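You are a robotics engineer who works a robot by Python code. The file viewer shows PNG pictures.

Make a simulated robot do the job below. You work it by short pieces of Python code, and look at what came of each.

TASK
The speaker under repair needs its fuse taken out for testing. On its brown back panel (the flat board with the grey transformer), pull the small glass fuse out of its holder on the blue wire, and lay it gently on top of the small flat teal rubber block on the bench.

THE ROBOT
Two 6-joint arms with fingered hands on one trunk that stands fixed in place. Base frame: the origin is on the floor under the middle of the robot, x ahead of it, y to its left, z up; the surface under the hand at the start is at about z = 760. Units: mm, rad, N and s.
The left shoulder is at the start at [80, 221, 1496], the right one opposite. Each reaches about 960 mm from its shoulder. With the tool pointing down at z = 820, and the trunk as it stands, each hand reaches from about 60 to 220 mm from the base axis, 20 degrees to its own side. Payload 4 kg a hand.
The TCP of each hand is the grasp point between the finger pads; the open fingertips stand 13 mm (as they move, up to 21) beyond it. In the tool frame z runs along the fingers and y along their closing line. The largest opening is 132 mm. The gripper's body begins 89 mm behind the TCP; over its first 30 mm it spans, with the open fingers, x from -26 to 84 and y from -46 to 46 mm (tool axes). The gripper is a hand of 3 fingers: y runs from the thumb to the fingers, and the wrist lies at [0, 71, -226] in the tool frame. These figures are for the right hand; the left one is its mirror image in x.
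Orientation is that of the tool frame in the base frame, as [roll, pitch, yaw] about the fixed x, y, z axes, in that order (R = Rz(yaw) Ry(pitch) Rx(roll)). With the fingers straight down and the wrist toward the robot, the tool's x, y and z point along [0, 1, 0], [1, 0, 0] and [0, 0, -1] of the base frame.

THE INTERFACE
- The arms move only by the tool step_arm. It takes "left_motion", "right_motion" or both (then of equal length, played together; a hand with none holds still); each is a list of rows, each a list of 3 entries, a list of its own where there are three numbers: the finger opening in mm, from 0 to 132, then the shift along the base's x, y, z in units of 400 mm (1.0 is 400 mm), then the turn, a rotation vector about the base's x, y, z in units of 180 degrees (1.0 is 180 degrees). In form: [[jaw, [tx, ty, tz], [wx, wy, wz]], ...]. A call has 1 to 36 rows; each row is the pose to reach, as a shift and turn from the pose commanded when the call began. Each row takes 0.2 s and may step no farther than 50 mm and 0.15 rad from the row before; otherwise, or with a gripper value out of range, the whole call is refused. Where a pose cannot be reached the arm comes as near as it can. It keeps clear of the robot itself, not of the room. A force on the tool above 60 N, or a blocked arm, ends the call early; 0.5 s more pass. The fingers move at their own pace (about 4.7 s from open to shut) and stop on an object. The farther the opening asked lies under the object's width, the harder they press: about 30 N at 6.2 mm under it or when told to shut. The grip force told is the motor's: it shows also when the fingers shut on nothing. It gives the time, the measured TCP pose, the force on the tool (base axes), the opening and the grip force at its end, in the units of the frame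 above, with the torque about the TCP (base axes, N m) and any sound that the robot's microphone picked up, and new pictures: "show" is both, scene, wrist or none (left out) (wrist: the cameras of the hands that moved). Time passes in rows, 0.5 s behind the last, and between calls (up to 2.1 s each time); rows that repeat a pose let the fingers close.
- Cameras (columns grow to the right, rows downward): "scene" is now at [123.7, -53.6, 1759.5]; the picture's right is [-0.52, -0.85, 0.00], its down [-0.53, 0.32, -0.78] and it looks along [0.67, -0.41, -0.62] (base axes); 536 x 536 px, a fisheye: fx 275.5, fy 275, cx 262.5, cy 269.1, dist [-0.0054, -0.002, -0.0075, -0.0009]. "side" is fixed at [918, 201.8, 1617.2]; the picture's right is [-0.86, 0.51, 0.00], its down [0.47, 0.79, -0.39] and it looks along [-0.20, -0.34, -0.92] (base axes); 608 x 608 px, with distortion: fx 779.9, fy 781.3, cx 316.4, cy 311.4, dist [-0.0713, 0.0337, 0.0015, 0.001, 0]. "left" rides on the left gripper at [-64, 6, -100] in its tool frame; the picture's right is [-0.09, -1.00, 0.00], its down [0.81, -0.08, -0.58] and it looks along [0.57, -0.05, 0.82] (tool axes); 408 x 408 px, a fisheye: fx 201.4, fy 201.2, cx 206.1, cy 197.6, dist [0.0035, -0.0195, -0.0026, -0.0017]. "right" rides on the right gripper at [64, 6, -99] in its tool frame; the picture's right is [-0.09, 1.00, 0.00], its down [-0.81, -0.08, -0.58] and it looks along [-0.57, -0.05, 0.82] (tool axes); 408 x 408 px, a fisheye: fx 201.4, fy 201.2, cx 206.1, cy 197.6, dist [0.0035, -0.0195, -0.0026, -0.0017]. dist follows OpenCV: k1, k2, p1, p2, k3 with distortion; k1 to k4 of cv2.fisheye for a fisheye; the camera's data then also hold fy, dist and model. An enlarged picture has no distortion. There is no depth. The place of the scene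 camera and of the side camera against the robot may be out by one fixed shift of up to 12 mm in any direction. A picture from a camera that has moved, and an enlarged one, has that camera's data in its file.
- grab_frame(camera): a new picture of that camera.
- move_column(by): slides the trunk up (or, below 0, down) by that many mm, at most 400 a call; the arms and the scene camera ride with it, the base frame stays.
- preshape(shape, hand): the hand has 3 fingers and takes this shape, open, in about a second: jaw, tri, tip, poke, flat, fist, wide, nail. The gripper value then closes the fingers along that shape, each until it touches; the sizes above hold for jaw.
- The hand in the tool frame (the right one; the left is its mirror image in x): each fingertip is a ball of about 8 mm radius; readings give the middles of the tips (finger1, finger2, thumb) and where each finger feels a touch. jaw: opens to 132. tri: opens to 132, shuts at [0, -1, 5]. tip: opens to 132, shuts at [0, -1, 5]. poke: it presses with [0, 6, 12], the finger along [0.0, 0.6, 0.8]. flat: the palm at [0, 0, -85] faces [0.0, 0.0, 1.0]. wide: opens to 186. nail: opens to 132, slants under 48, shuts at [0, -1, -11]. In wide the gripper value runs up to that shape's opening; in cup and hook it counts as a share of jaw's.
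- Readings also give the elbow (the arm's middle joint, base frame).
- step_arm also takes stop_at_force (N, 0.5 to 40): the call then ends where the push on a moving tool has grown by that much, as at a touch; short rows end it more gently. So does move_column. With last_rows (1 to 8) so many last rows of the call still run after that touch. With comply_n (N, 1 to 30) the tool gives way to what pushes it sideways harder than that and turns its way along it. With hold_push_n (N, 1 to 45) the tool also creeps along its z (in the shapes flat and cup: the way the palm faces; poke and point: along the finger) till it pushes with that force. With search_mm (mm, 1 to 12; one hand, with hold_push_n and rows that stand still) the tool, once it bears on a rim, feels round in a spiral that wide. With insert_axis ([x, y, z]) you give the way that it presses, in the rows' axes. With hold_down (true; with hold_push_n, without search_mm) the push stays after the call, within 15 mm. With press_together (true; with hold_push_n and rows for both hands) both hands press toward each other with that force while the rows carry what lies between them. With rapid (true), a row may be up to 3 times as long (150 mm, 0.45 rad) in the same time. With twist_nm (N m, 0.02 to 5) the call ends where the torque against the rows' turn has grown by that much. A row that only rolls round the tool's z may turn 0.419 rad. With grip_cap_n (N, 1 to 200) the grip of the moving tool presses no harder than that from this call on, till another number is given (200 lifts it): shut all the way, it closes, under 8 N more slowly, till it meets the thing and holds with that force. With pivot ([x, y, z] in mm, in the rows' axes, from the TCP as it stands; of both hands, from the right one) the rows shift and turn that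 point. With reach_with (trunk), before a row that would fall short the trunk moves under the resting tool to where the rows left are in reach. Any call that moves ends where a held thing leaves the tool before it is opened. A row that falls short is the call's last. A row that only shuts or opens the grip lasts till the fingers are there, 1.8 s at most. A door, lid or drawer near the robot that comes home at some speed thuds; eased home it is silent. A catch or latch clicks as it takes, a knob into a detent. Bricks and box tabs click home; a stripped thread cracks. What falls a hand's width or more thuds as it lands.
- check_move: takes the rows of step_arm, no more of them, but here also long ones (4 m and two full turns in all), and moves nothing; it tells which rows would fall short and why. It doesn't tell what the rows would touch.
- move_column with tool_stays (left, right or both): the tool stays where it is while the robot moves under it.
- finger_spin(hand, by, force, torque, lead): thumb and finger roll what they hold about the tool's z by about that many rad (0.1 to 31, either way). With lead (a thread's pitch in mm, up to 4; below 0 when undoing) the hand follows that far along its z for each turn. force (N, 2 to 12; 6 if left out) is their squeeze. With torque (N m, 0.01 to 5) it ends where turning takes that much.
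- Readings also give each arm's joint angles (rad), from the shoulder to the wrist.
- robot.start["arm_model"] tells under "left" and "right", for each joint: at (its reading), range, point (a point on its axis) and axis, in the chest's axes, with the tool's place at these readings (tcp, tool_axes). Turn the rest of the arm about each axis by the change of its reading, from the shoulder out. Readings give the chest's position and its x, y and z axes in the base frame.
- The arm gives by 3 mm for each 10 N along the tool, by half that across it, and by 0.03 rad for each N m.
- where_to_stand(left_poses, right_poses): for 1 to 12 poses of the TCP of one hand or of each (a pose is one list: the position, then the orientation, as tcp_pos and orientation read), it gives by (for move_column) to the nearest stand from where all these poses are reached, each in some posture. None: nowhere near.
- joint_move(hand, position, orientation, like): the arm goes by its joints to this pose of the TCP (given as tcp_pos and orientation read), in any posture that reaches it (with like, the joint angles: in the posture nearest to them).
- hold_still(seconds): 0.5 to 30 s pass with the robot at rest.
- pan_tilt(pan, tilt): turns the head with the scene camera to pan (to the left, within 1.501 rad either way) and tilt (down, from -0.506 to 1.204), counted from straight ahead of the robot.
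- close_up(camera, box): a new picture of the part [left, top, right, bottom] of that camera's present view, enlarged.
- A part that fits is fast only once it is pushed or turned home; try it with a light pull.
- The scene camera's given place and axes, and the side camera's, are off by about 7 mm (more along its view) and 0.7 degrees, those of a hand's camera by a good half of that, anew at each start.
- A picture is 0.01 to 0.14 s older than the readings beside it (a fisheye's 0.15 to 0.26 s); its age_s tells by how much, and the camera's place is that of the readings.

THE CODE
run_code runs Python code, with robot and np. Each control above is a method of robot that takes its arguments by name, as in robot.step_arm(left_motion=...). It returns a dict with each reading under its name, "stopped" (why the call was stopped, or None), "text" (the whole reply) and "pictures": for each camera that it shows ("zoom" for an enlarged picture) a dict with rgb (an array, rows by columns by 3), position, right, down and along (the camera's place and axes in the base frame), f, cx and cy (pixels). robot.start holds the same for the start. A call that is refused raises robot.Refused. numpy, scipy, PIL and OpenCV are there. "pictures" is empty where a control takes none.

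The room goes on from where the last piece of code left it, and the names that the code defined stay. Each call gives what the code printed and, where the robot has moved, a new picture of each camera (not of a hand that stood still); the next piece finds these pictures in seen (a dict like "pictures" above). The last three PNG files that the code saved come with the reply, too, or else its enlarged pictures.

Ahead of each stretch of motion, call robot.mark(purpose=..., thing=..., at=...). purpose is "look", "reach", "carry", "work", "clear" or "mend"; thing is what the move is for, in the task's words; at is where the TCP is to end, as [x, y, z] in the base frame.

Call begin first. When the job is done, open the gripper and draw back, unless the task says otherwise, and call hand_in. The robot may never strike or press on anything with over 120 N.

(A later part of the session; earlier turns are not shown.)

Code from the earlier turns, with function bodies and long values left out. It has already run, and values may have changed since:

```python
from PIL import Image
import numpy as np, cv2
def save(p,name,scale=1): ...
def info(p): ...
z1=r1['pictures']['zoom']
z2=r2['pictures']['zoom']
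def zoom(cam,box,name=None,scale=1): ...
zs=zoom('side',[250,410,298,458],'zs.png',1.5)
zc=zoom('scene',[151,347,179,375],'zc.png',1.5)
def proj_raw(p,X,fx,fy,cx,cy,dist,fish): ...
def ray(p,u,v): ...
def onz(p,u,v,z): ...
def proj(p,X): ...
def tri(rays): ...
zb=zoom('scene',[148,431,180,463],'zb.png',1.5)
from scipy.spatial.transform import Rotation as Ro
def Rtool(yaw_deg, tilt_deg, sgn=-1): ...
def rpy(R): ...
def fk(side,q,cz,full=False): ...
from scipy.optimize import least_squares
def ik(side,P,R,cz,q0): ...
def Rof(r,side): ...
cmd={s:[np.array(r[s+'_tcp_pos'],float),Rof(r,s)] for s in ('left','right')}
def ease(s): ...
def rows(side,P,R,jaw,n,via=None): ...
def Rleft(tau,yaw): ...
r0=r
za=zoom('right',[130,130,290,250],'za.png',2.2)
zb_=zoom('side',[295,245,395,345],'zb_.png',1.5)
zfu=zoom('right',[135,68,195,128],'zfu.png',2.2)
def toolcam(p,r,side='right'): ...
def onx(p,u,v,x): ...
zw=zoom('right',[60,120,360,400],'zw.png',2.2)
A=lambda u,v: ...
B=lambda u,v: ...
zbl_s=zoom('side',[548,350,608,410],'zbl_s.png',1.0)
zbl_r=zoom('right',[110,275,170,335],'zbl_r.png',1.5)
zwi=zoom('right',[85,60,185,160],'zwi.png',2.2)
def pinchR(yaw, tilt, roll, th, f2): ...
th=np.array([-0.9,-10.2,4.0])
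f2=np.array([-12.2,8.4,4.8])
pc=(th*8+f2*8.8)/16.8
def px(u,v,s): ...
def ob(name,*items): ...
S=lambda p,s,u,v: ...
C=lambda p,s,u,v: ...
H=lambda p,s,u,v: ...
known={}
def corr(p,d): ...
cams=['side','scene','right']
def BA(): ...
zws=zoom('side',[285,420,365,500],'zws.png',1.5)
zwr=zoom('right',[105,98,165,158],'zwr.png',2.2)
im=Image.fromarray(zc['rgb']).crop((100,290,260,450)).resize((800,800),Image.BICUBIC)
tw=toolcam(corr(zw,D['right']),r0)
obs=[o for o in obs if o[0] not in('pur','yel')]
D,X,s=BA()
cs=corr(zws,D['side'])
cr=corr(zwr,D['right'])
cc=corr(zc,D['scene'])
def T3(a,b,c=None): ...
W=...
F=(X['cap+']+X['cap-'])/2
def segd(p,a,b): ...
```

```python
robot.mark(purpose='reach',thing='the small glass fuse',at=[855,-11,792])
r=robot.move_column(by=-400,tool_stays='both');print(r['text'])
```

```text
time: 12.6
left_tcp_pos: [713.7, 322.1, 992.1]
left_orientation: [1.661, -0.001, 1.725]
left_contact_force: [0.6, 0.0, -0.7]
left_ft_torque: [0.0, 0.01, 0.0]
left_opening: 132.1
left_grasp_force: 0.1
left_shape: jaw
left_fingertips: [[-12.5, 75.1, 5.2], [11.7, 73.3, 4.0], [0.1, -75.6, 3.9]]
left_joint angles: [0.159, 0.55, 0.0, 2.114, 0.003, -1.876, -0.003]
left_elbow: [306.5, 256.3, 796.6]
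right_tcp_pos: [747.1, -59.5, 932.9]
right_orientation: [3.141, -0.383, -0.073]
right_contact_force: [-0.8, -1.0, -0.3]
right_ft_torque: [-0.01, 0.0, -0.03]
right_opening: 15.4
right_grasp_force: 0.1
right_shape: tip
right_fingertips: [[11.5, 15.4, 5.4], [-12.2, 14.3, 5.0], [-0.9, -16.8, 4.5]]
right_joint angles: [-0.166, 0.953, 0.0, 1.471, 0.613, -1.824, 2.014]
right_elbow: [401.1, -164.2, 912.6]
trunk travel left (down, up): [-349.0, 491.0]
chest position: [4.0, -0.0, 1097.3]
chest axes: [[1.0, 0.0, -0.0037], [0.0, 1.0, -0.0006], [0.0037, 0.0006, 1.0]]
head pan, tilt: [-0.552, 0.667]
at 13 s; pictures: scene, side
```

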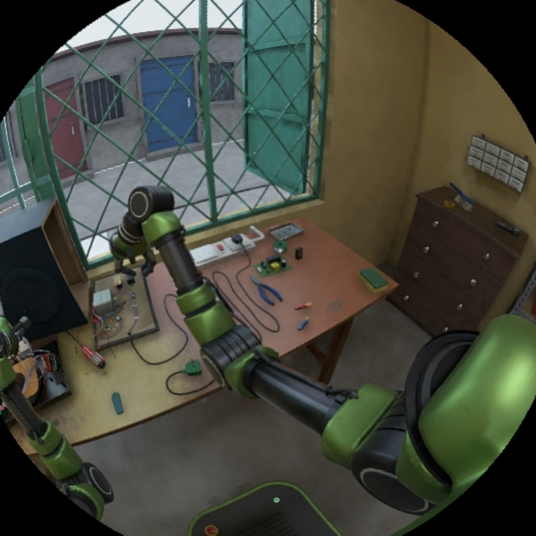

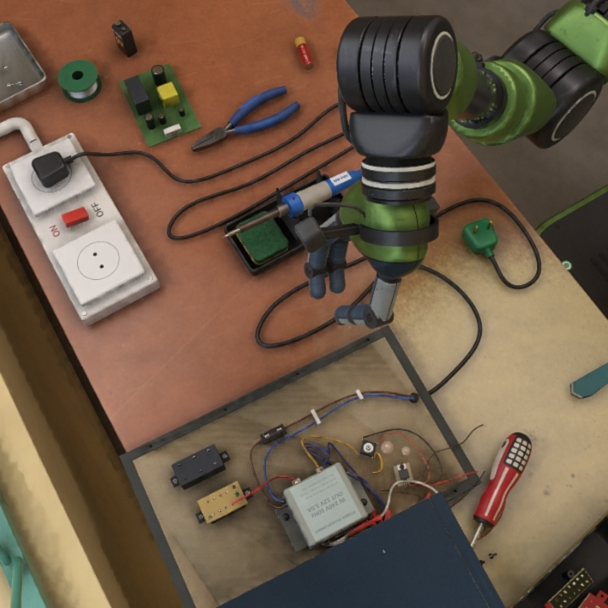

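```python
cmd['right']=[np.array(r['right_tcp_pos'],float),Rof(r,'right')]
RG=pinchR(-3.9,31.5,5,th,f2);PH=F+[0,0,28]-RG@pc
print(PH,ik('right',PH,RG,1097.3,r['right_joint angles']))
m=rows('right',PH,RG,16,12,via=[PH+[-10,-3,70]])
c=robot.check_move(right_motion=m);print(c['text'])
assert 'every row is in reach' in c['text']
r=robot.step_arm(right_motion=m+[m[-1]]);cmd['right']=[PH,RG]
def show(r): print('\n'.join(l for l in r['text'].split('\n') if not l.startswith(('left','head','trunk'))))
show(r);r1h=r
zh1=zoom('right',[150,130,270,250],'zh1.png',2.2)
zs1=zoom('side',[225,385,325,485],'zs1.png',1.5)
zc1=zoom('scene',[118,280,154,316],'zc1.png',1.5)
```

```text
[855.27 -11.28 816.2 ] (array([-0.21,  1.15,  0.  ,  0.66,  0.57, -1.49,  1.21]), np.float64(6.994853972993378e-13))
every row is in reach
right fingertips at the last pose, as now bent (base frame): [[872.0, -20.0, 820.0], [853.0, -30.0, 809.0], [850.0, 4.0, 808.0]]
time: 15.4
right_tcp_pos: [854.7, -12.6, 814.7]
right_orientation: [2.888, -0.492, 0.507]
right_contact_force: [-0.3, -0.7, 0.7]
right_ft_torque: [-0.01, -0.02, 0.02]
right_opening: 15.4
right_grasp_force: 0.1
right_shape: tip
right_fingertips: [[11.5, 15.4, 5.4], [-12.2, 14.3, 5.0], [-0.9, -16.8, 4.5]]
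right_joint angles: [-0.209, 1.121, 0.0, 0.728, 0.565, -1.513, 1.222]
right_elbow: [425.5, -147.0, 967.6]
right joints allow a turn about the tool's z of: [1.571, -0.349]
chest position: [4.1, 0.1, 1097.4]
chest axes: [[1.0, 0.0, -0.0038], [0.0, 1.0, -0.0006], [0.0038, 0.0006, 1.0]]
at 15 s; pictures: scene, right, side, zh1.png, zs1.png, zc1.png
```

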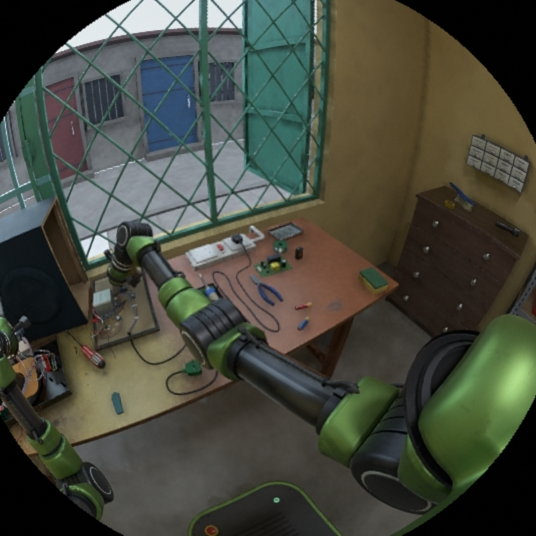

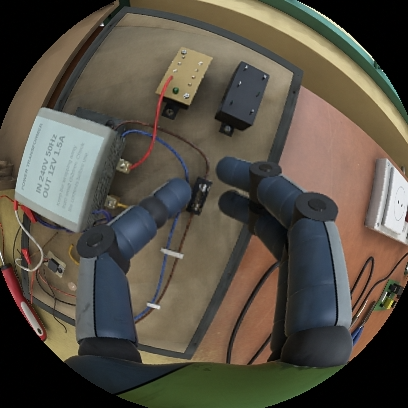

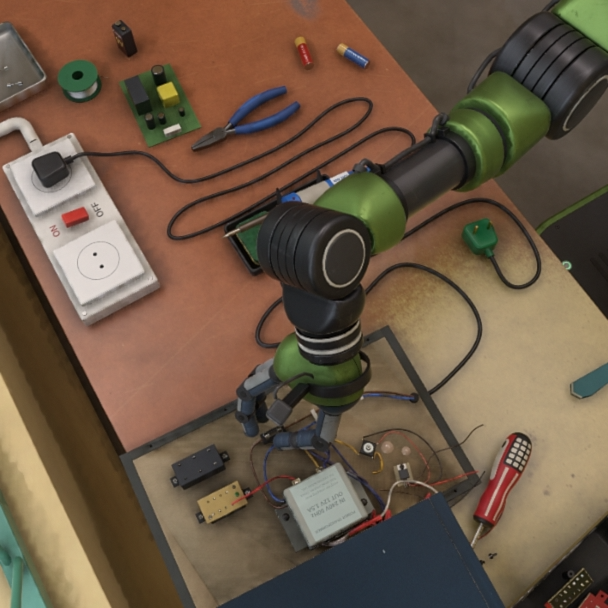

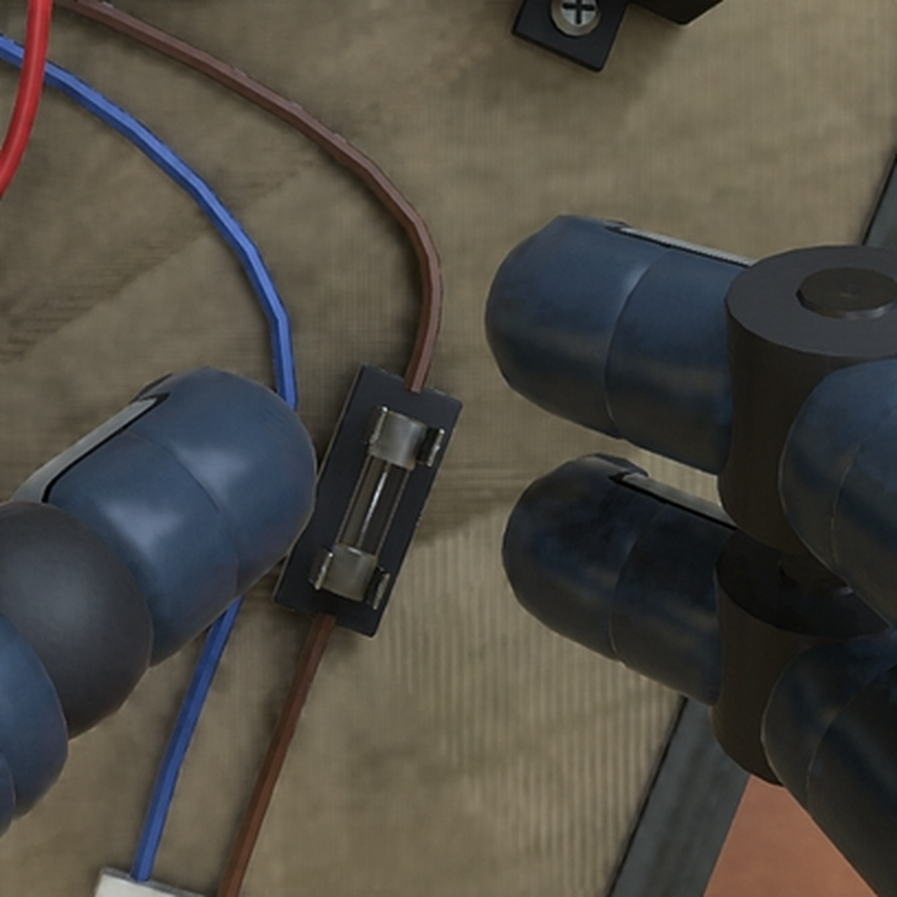

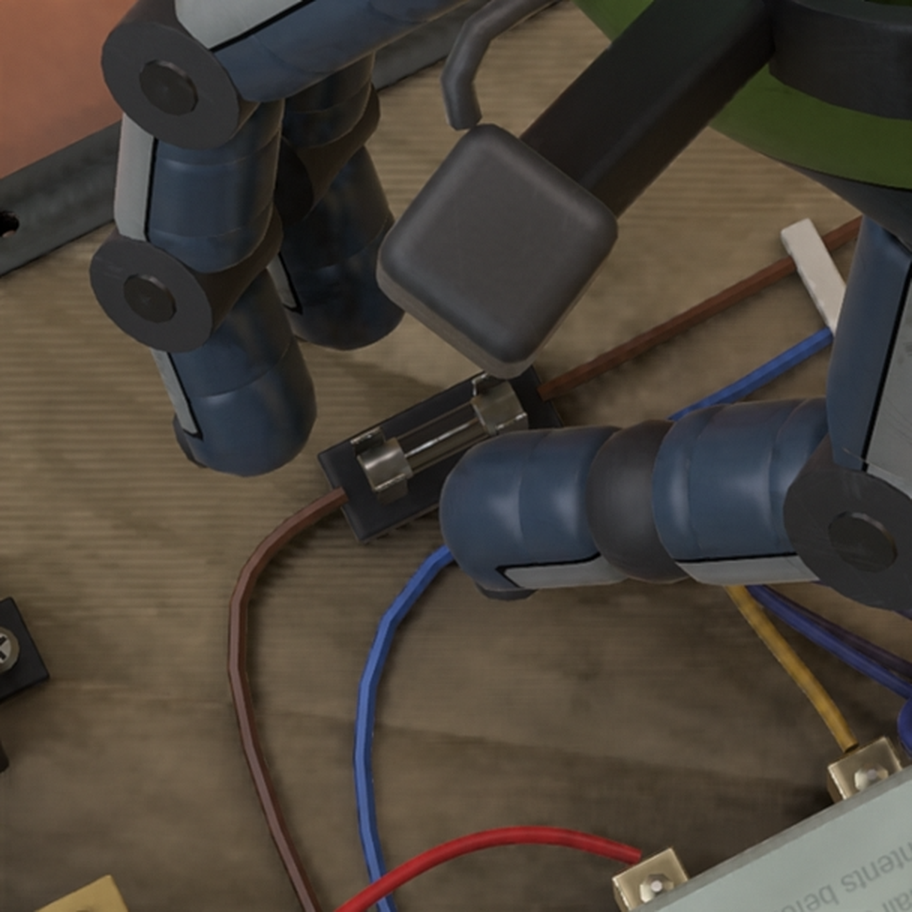

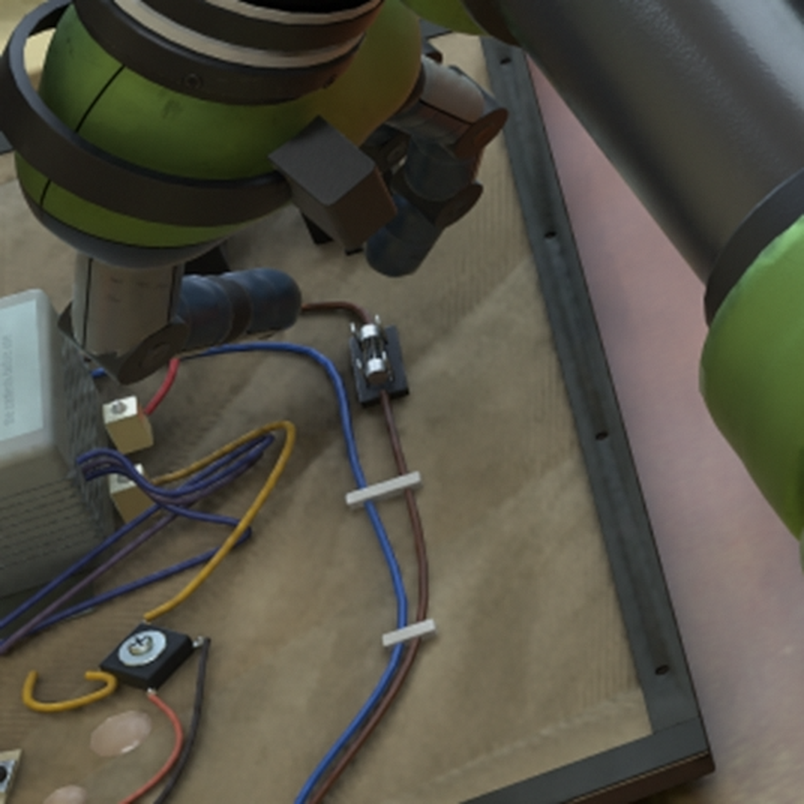

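```python
cams=['side','scene','right','scene2','right2']
H2=lambda p,s,u,v:(p,'right2',s,u,v);C2=lambda p,s,u,v:(p,'scene2',s,u,v)
obs0=list(obs)
ob('b++',H2(zh1,2.2,363,365))
ob('b+-',H2(zh1,2.2,462,401),C2(zc1,1.5,396,326))
ob('b--',H2(zh1,2.2,372,637),C2(zc1,1.5,408,386))
ob('b-+',H2(zh1,2.2,274,598),C2(zc1,1.5,358,400))
ob('cap+',H2(zh1,2.2,398,440),C2(zc1,1.5,371,335))
ob('cap-',H2(zh1,2.2,349,573),C2(zc1,1.5,376,371))
ob('h1',C2(zc1,1.5,550,234));ob('h2',C2(zc1,1.5,601,435));ob('h3',C2(zc1,1.5,661,670))
ob('s1',H2(zh1,2.2,577,8));ob('t1',C2(zc1,1.5,119,406));ob('tie',C2(zc1,1.5,383,486))
for n,a,b,c in [('F1',(586,316),(249,408),None),('F2',(592,546),(346,283),(395,247)),('TH',(211,475),(515,505),(269,300))]:
    ob(n,H2(zh1,2.2,*a),S(zs1,1.5,*b))
    if c: ob(n,C2(zc1,1.5,*c))
for n,t in zip(('F1','F2','TH'),r1h['right_fingertips']): known[n]=Rof(r1h,'right')@np.array(t)+r1h['right_tcp_pos']
def BA(ks=1.5):
    names=list(dict.fromkeys(o[0] for o in obs));nc=len(cams)
    X0=np.array([tri([ray(o[1],*o[3]) for o in obs if o[0]==n])[0] if n not in known else known[n] for n in names])
    sig=np.array([[6,6,8,.5,.5,.5] if c[0]=='s' else [2,2,3,.4,.4,.4] for c in cams])
    def f(x):
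        D=x[:6*nc].reshape(nc,6);X=dict(zip(names,x[6*nc:].reshape(-1,3)));res=list((D/sig).ravel())
        for i,c in enumerate(cams):
            if c[-1].isdigit(): res+=list((D[i]-D[cams.index(c[:-1])])/np.array([1.5,1.5,1.5,.25,.25,.25]))
        for n,p,c,uv in obs:
            res+=list((proj(corr(p,D[cams.index(c)]),X[n])-uv)/1.2)
        for n in known: res+=list((X[n]-known[n])/ks)
        return np.array(res)
    s=least_squares(f,np.r_[np.zeros(6*nc),X0.ravel()],loss='soft_l1')
    return dict(zip(cams,s.x[:6*nc].reshape(nc,6))),dict(zip(names,s.x[6*nc:].reshape(-1,3))),s
D,X,s=BA();print(D);print(np.abs(s.fun).max(),np.sqrt(np.mean(s.fun**2)))
for n in X: print(n,X[n],known.get(n,''))
from PIL import ImageDraw
def over(p,c,sc,balls,name):
    q=corr(p,D[c]) if isinstance(c,str) else corr(p,c);im=Image.fromarray(p['rgb']);im=im.point(lambda v:255*(v/255)**.7).resize((int(im.width*sc),int(im.height*sc)),Image.LANCZOS);d=ImageDraw.Draw(im)
    for P,rad in balls:
        v=P-q['position'];v/=np.linalg.norm(v);a=np.cross(v,q['down']);a/=np.linalg.norm(a);b=np.cross(v,a)
        for t in np.linspace(0,2*np.pi,60):
            u=(proj(q,P+rad*(a*np.cos(t)+b*np.sin(t)))+.5)*sc-.5;d.ellipse([u[0]-.8,u[1]-.8,u[0]+.8,u[1]+.8],fill=(255,0,0))
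    im.save(name)
Bs=[(X['F1'],8),(X['F2'],8),(X['TH'],8.8),(X['cap+'],.3),(X['cap-'],.3)]
over(zh1,'right2',2.2,Bs,'o1.png');over(zs1,'side',1.5,Bs,'o2.png');over(zc1,'scene2',1.5,Bs,'o3.png')
```

```text
{'side': array([-6.58, -3.29,  4.22,  0.3 ,  0.05,  0.44]), 'scene': array([ 2.23,  0.21,  3.18,  0.03,  0.18, -0.04]), 'right': array([ 0.81, -0.87,  4.67, -0.25,  0.38,  0.17]), 'scene2': array([ 2.43,  0.14,  3.63,  0.06,  0.31, -0.24]), 'right2': array([ 0.18, -3.53,  4.31,  0.09,  0.4 ,  0.14])}
1.7713143529098572 0.5277339633389793
b++ [864.99 -10.89 774.52] 
b+- [864.22 -22.7  774.37] 
b-- [836.52 -20.72 774.61] 
b-+ [837.35  -8.87 775.06] 
cap+ [858.3  -16.39 778.62] 
cap- [843.13 -15.09 778.64] 
h1 [882.46 -68.12 773.6 ] 
h2 [791.86 -61.73 773.45] 
h3 [701.56 -55.4  772.62] 
t1 [856.99  45.22 784.02] 
t2 [828.94  46.97 785.24] 
s1 [908.83 -21.92 775.25] 
s2 [907.47  25.53 774.76] 
s3 [916.27  16.57 794.95] 
blk [532.26 118.48 763.05] 
blk2 [525.41 108.89 762.9 ] 
tie [800.75  -8.38 775.06] 
f1 [756.72 -75.09 931.68] [757.44 -75.07 931.69]
f2 [735.54 -73.36 923.72] [735.45 -72.39 923.21]
th [747.95 -43.12 928.13] [747.96 -42.11 927.88]
F1 [871.21 -20.47 818.6 ] [872.02 -21.58 818.93]
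F2 [853.65 -30.2  808.37] [853.15 -30.73 807.83]
TH [850.04   2.97 807.44] [850.2    2.21 806.72]
at 15 s; pictures: o1.png, o2.png, o3.png
```

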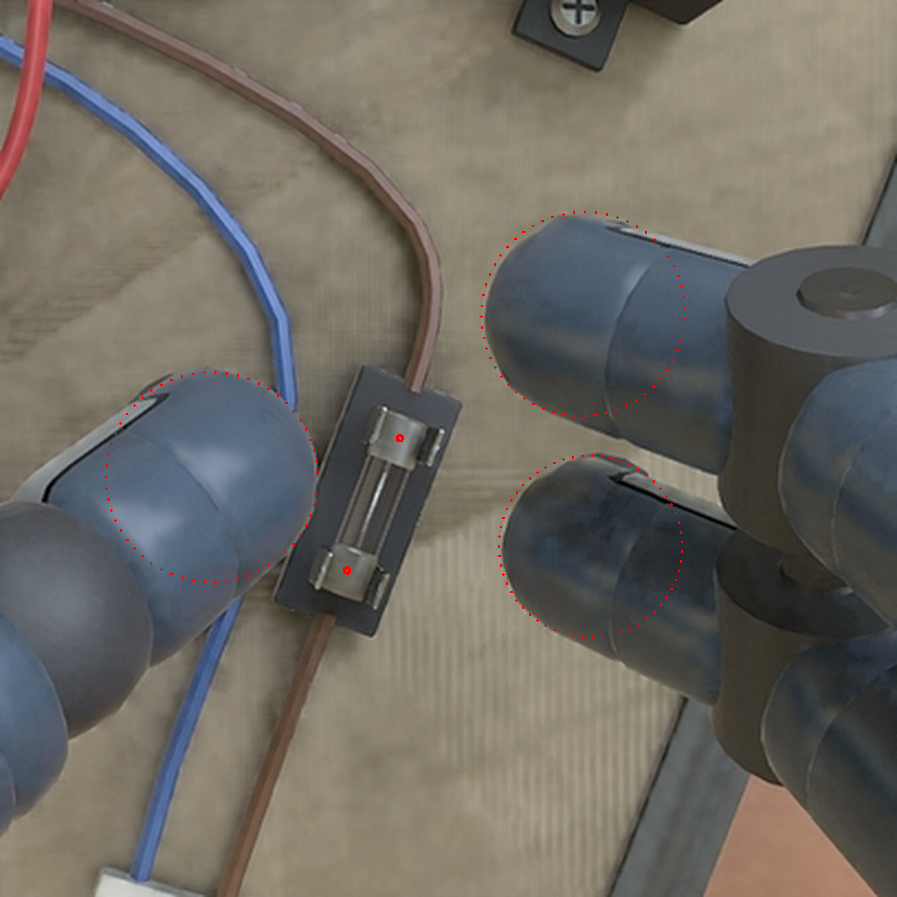

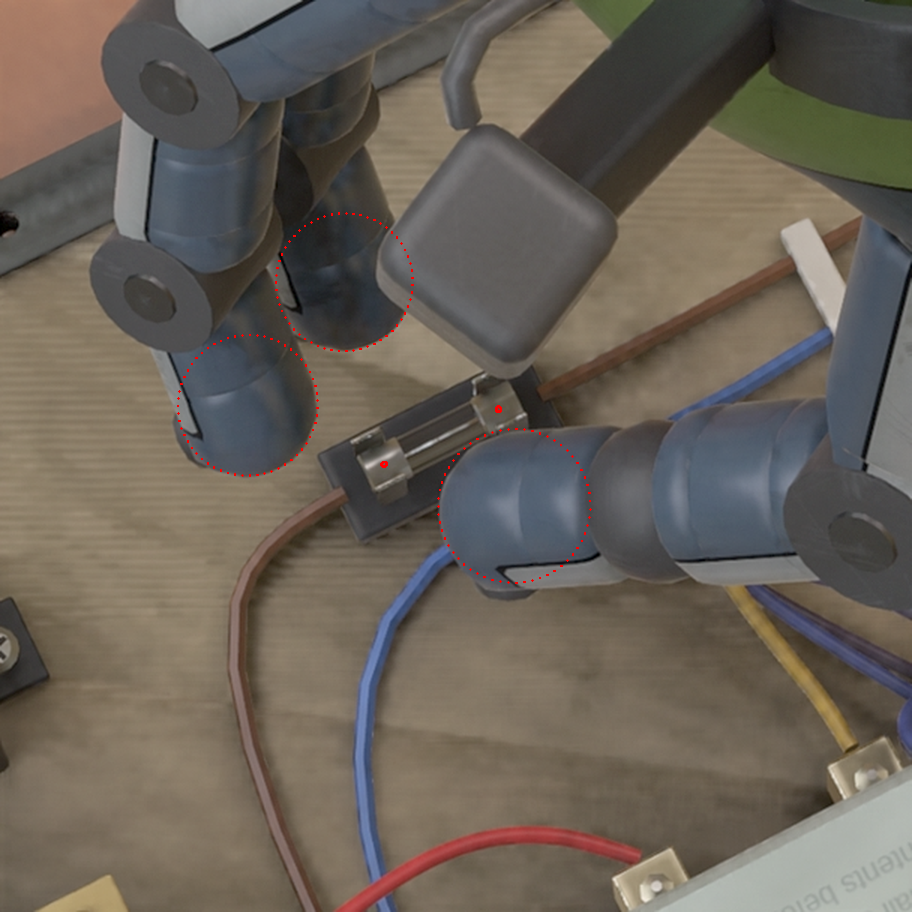

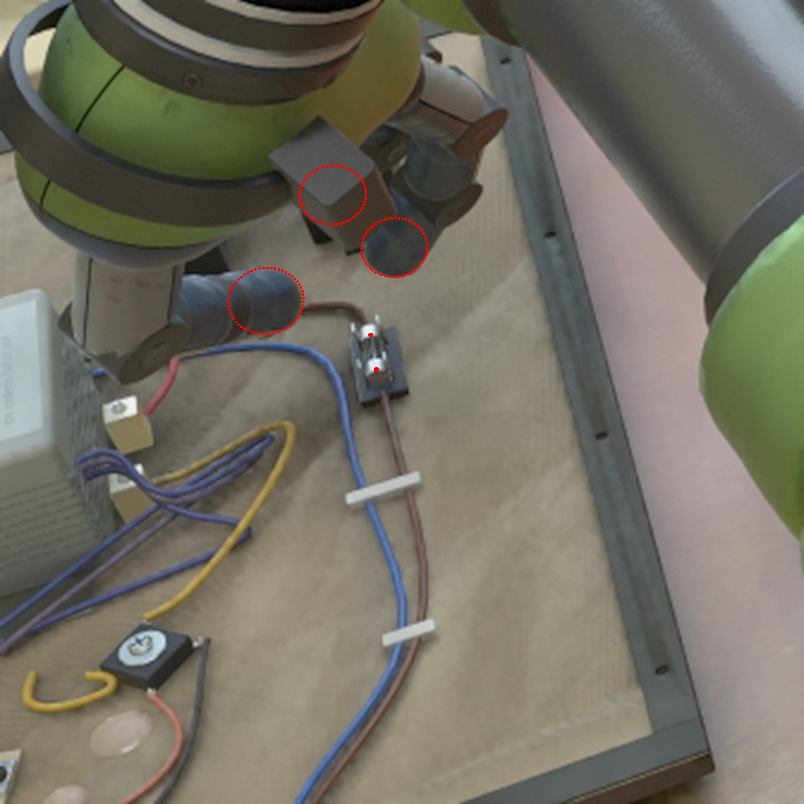

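```python
F=(X['cap+']+X['cap-'])/2;yaw=np.radians(-4.1);ee=np.array([np.cos(yaw),np.sin(yaw),0]);nn=np.array([-np.sin(yaw),np.cos(yaw),0]);E=np.array([ee,nn,[0,0,1]])
P2=cmd['right'][0]-0.5*ee-1.8*nn+[0,0,-22]
m=rows('right',P2,RG,8,8)
r=robot.step_arm(right_motion=m+[m[-1]],stop_at_force=4);cmd['right']=[P2,RG];show(r);r2h=r
def look(tag,g=.7):
    out=[zoom('right',[160,150,260,250]),zoom('side',[235,395,315,475]),zoom('scene',[124,286,148,310])]
    for p,n,sc in zip(out,'hsc',(2.2,1.5,1.5)):
        im=Image.fromarray(p['rgb']).point(lambda v:255*(v/255)**g);im.resize((int(im.width*sc),int(im.height*sc)),Image.LANCZOS).save(f'{tag}{n}.png')
    return out
L2=look('L2')
```

```text
time: 17.7
right_tcp_pos: [854.7, -12.9, 795.3]
right_orientation: [2.886, -0.495, 0.511]
right_contact_force: [0.7, -0.3, 1.2]
right_ft_torque: [0.0, 0.03, 0.0]
right_opening: 7.8
right_grasp_force: 0.0
right_shape: tip
right_fingertips: [[12.0, 11.4, 5.1], [-12.0, 11.5, 5.0], [-0.2, -13.4, 3.3]]
right_touch: [-, -, [-5.7, -15.4, 12.9]]
right_joint angles: [-0.208, 1.103, 0.0, 0.7, 0.569, -1.477, 1.197]
right_elbow: [423.8, -149.0, 964.1]
right joints allow a turn about the tool's z of: [1.571, -0.349]
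chest position: [3.9, -0.0, 1097.5]
chest axes: [[1.0, 0.0, -0.0035], [0.0, 1.0, -0.0006], [0.0035, 0.0006, 1.0]]
at 18 s; pictures: scene, right, side, L2h.png, L2s.png, L2c.png
```

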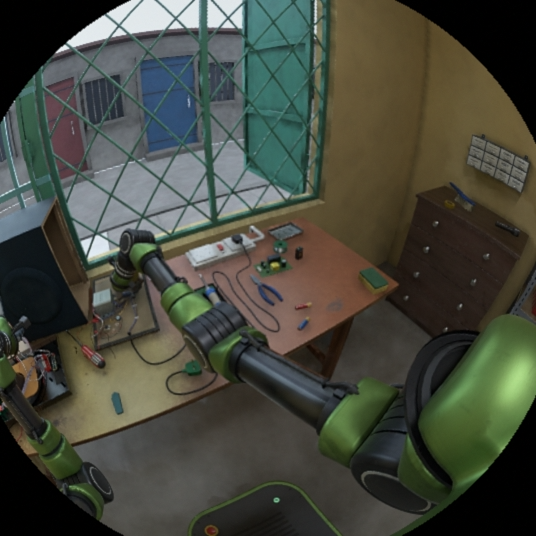

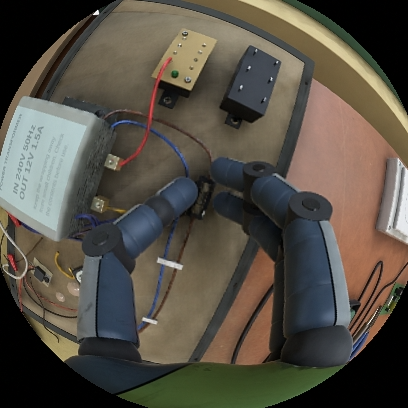

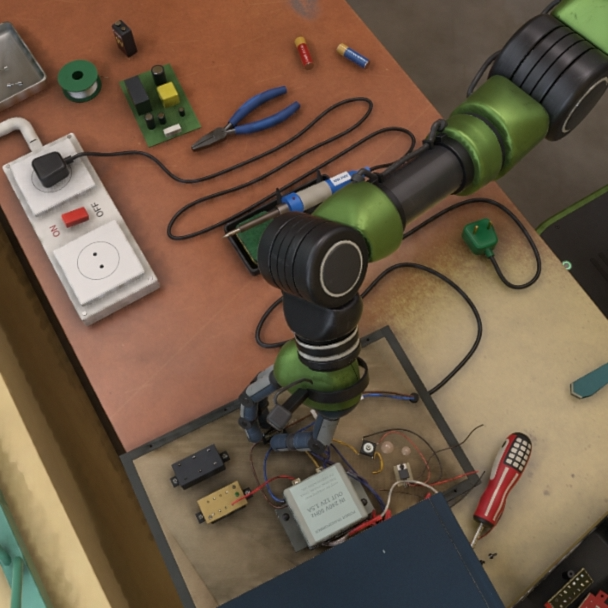

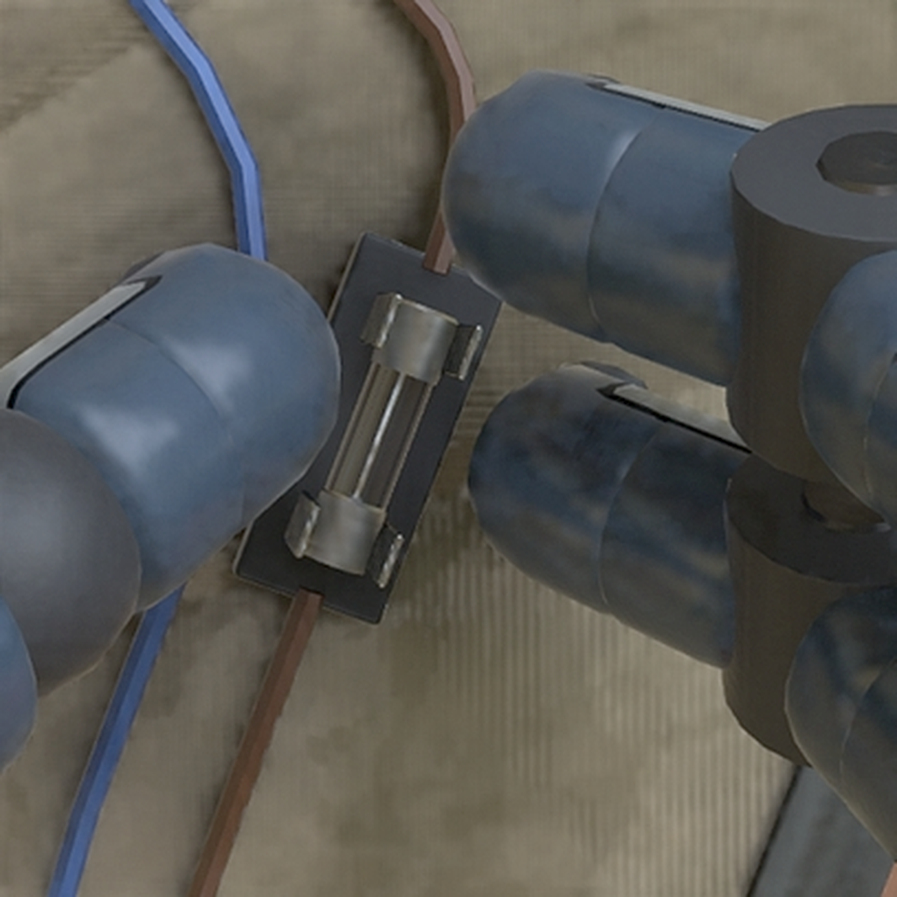

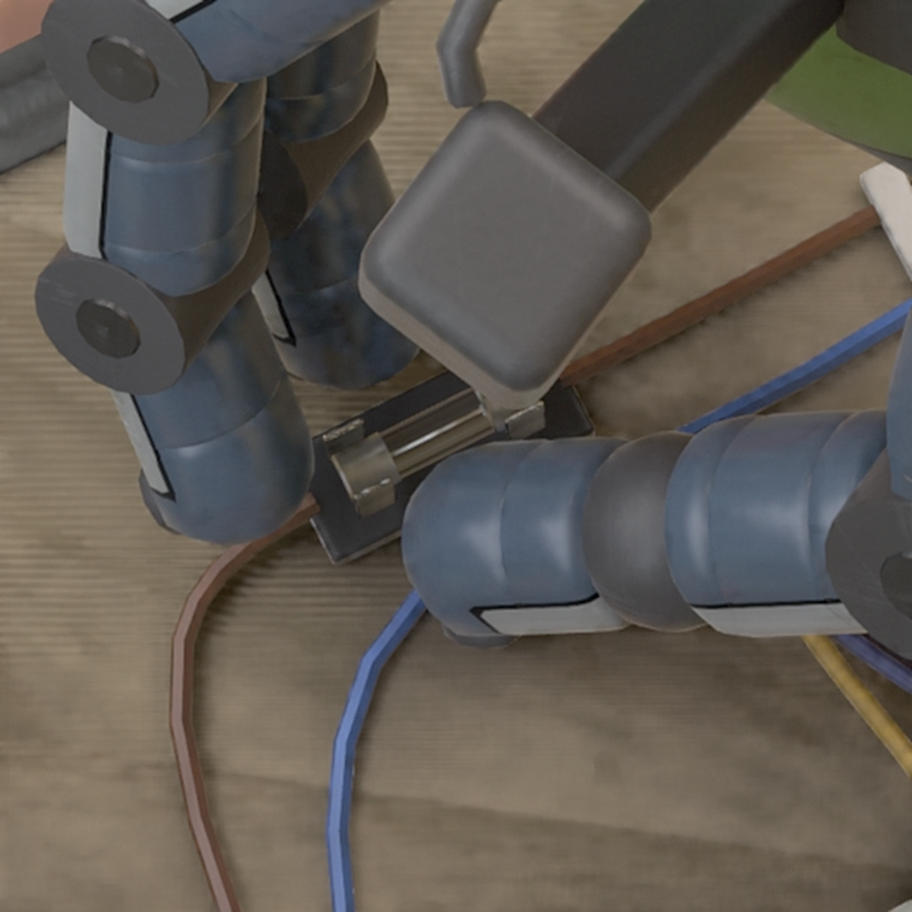

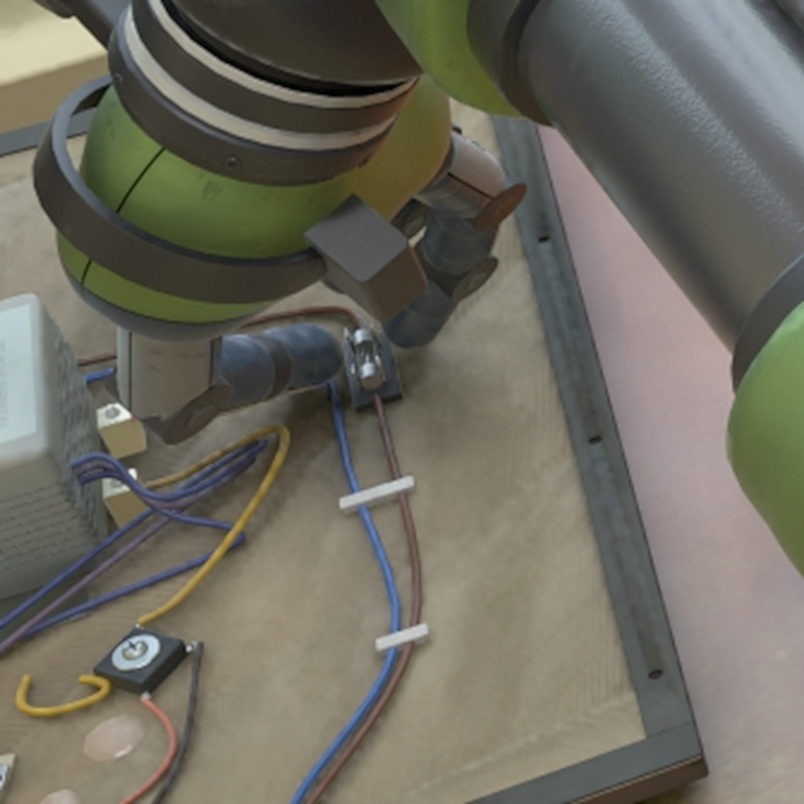

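```python
Xs={k:v.copy() for k,v in X.items()};Ds=dict(D)
def resect(p,sc,pts,d0,sg=(2,2,2,.3,.3,.3)):
    def f(d): return np.r_[(d-d0)/np.array(sg),np.concatenate([(proj(corr(p,d),Xs[n])-px(*uv,sc))/1.0 for n,uv in pts.items()])]
    s=least_squares(f,d0,loss='soft_l1');return s.x,s.fun[6:]
dh,e1=resect(L2[0],2.2,{'b++':(364,233),'b--':(379,625),'b-+':(233,574),'cap+':(416,340),'cap-':(345,533)},D['right2'])
dc,e2=resect(L2[2],1.5,{'h1':(545,238),'h2':(595,439),'h3':(655,674),'tie':(377,491),'t1':(113,410),'b--':(402,390),'cap-':(370,375)},D['scene2'])
print(dh,e1,dc,e2)
ch,cs_,cc=corr(L2[0],dh),corr(L2[1],D['side']),corr(L2[2],dc)
B2={'F1':tri([ray(ch,*px(574,202,2.2)),ray(cs_,*px(229,459,1.5))]),
'F2':tri([ray(ch,*px(586,481,2.2)),ray(cs_,*px(347,306,1.5)),ray(cc,*px(411,321,1.5))]),
'TH':tri([ray(ch,*px(206,379,2.2)),ray(cs_,*px(497,536,1.5)),ray(cc,*px(311,355,1.5))])}
for k in B2: print(k,E@(B2[k][0]-F),B2[k][1],'moved',B2[k][0]-Xs[k])
Rn=Rof(r,'right');tp=B2['TH'][0]+Rn@(np.array([-5.7,-15.4,12.9])-r['right_fingertips'][2]);print('touch',tp,E@(tp-F))
print('tool axes in fuse frame',E@Rn)
# blue wire height
zsC=corr(zs,D['side']);zfC=corr(zfu,D['right']);c1=corr(zc1,D['scene2'])
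for z in (772,773,774,775):
    p=onz(zsC,*px(556,597,1.5),z);print(z,E@(p-F),(proj(zfC,p)+.5)*2.2-.5,(proj(c1,p)+.5)*1.5-.5)
for uv in [(330,820),(425,700),(556,597),(715,515),(900,425)]: print(E@(onz(zsC,*px(*uv,1.5),773.5)-F))
Bs=[(B2['F1'][0],8),(B2['F2'][0],8),(B2['TH'][0],8.8),(tp,.3)]
over(L2[0],dh,2.2,Bs,'o1.png');over(zs,'side',1.5,Bs,'o2.png');over(L2[2],dc,1.5,Bs,'o3.png')
```

```text
[-0.23 -1.81  6.26  0.03  0.38  0.18] [ 0.1   0.05 -0.32 -0.19  0.82  0.64  0.45  0.3  -1.61 -0.81] [ 2.27  0.02  4.57  0.05  0.28 -0.27] [-0.52  0.53  0.1   0.1   0.17  0.08  0.02 -1.14  0.8   0.06 -0.7   0.97  0.05 -0.78]
F1 [19.57 -3.69 13.5 ] [0.44, 0.44] moved [ -1.25  -0.36 -26.47]
F2 [  2.42 -13.63   6.01] [0.64, 0.25, 0.6] moved [ -1.5    0.69 -23.73]
TH [-0.23 13.27  6.06] [0.72, 0.04, 0.69] moved [  1.4   -5.46 -22.75]
touch [851.51  -3.01 773.45] [-0.12 12.76 -5.18]
tool axes in fuse frame [[ 0.73  0.43  0.52]
 [ 0.48 -0.87  0.04]
 [ 0.48  0.22 -0.85]]
772 [-2.1   9.82 -6.63] [415.52 552.4 ] [343.44 385.73]
773 [-2.03 10.06 -5.63] [411.11 549.68] [341.32 383.25]
774 [-1.97 10.3  -4.63] [406.66 546.93] [339.2  380.77]
775 [-1.9  10.55 -3.63] [402.18 544.16] [337.07 378.29]
[15.29 15.91 -5.13]
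[ 7.37 12.13 -5.13]
[-2.   10.18 -5.13]
[-12.32  10.07  -5.13]
[-24.23  10.23  -5.13]
at 18 s; pictures: o1.png, o2.png, o3.png
```

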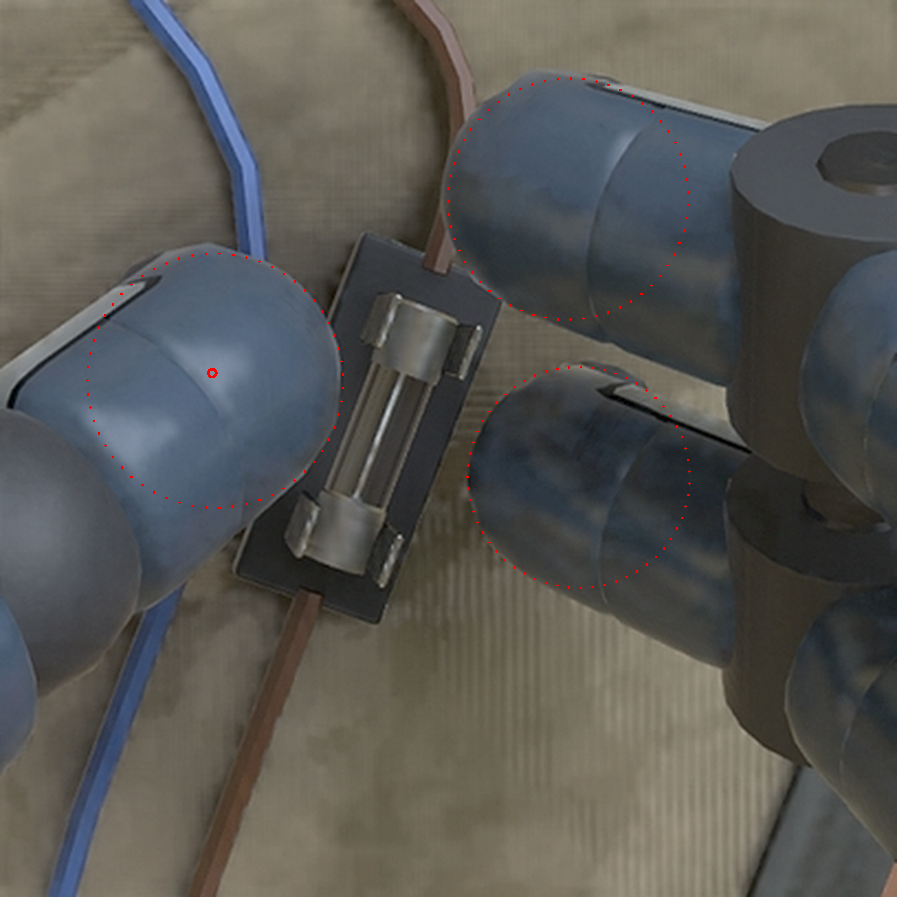

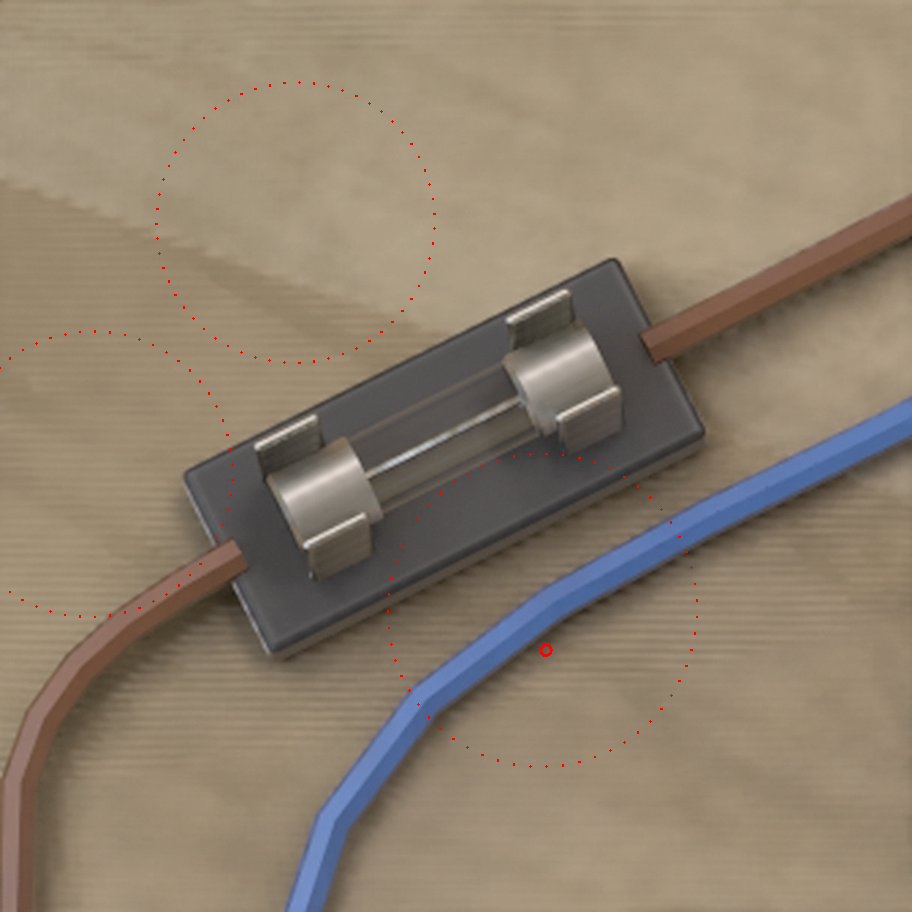

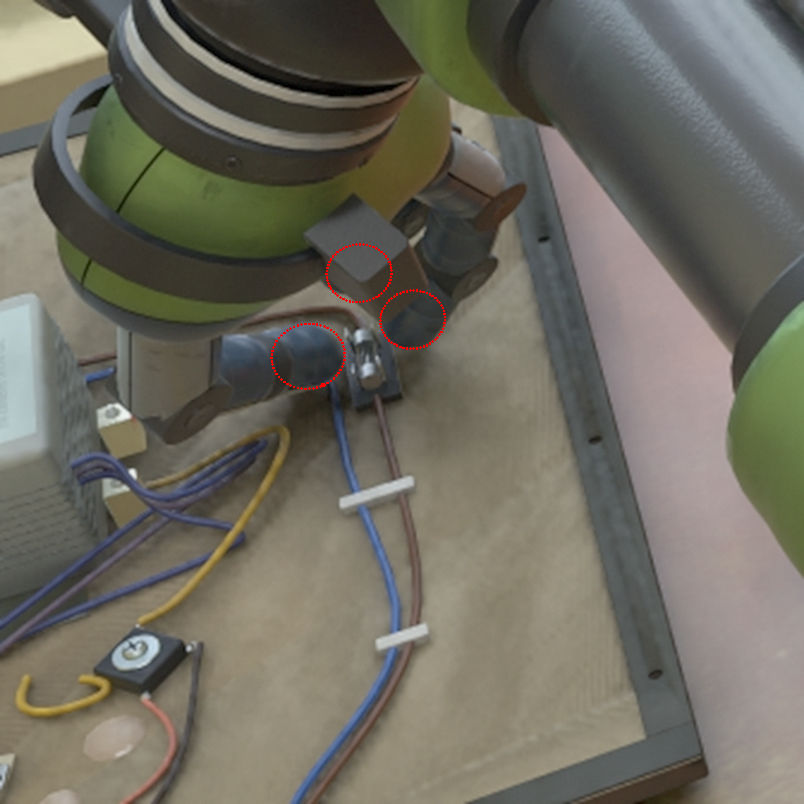

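```python
def avgzoom(cam,box,n=6):
    ps=[zoom(cam,box) for _ in range(n)];p=dict(ps[-1]);p['rgb']=np.mean([q['rgb'].astype(float) for q in ps],0).round().astype(np.uint8);return p
zz=avgzoom('right',[178,172,228,222])
im=Image.fromarray(zz['rgb']).point(lambda v:min(255,300*(v/255)**.7));im.crop((84,64,324,344)).resize((960,1120),Image.BICUBIC).save('a1.png')
Image.fromarray(zfu['rgb']).point(lambda v:255*(v/255)**.7).crop((160,165,290,305)).resize((910,980),Image.BICUBIC).save('a2.png')
Image.fromarray(zc1['rgb']).point(lambda v:255*(v/255)**.7).crop((210,200,290,280)).resize((800,800),Image.BICUBIC).save('a3.png')
print(info(zz))
```

```text
{'position': array([854.4,   8.5, 910.8]), 'right': array([ 0.29, -0.94,  0.18]), 'down': array([-0.96, -0.28,  0.09]), 'along': array([-0.03, -0.2 , -0.98]), 'f': 1522.0, 'cx': 227.5, 'cy': 208.9, 'age_s': 0.19, 'rgb': (408, 408, 3)}
at 18 s; pictures: a1.png, a2.png, a3.png
```

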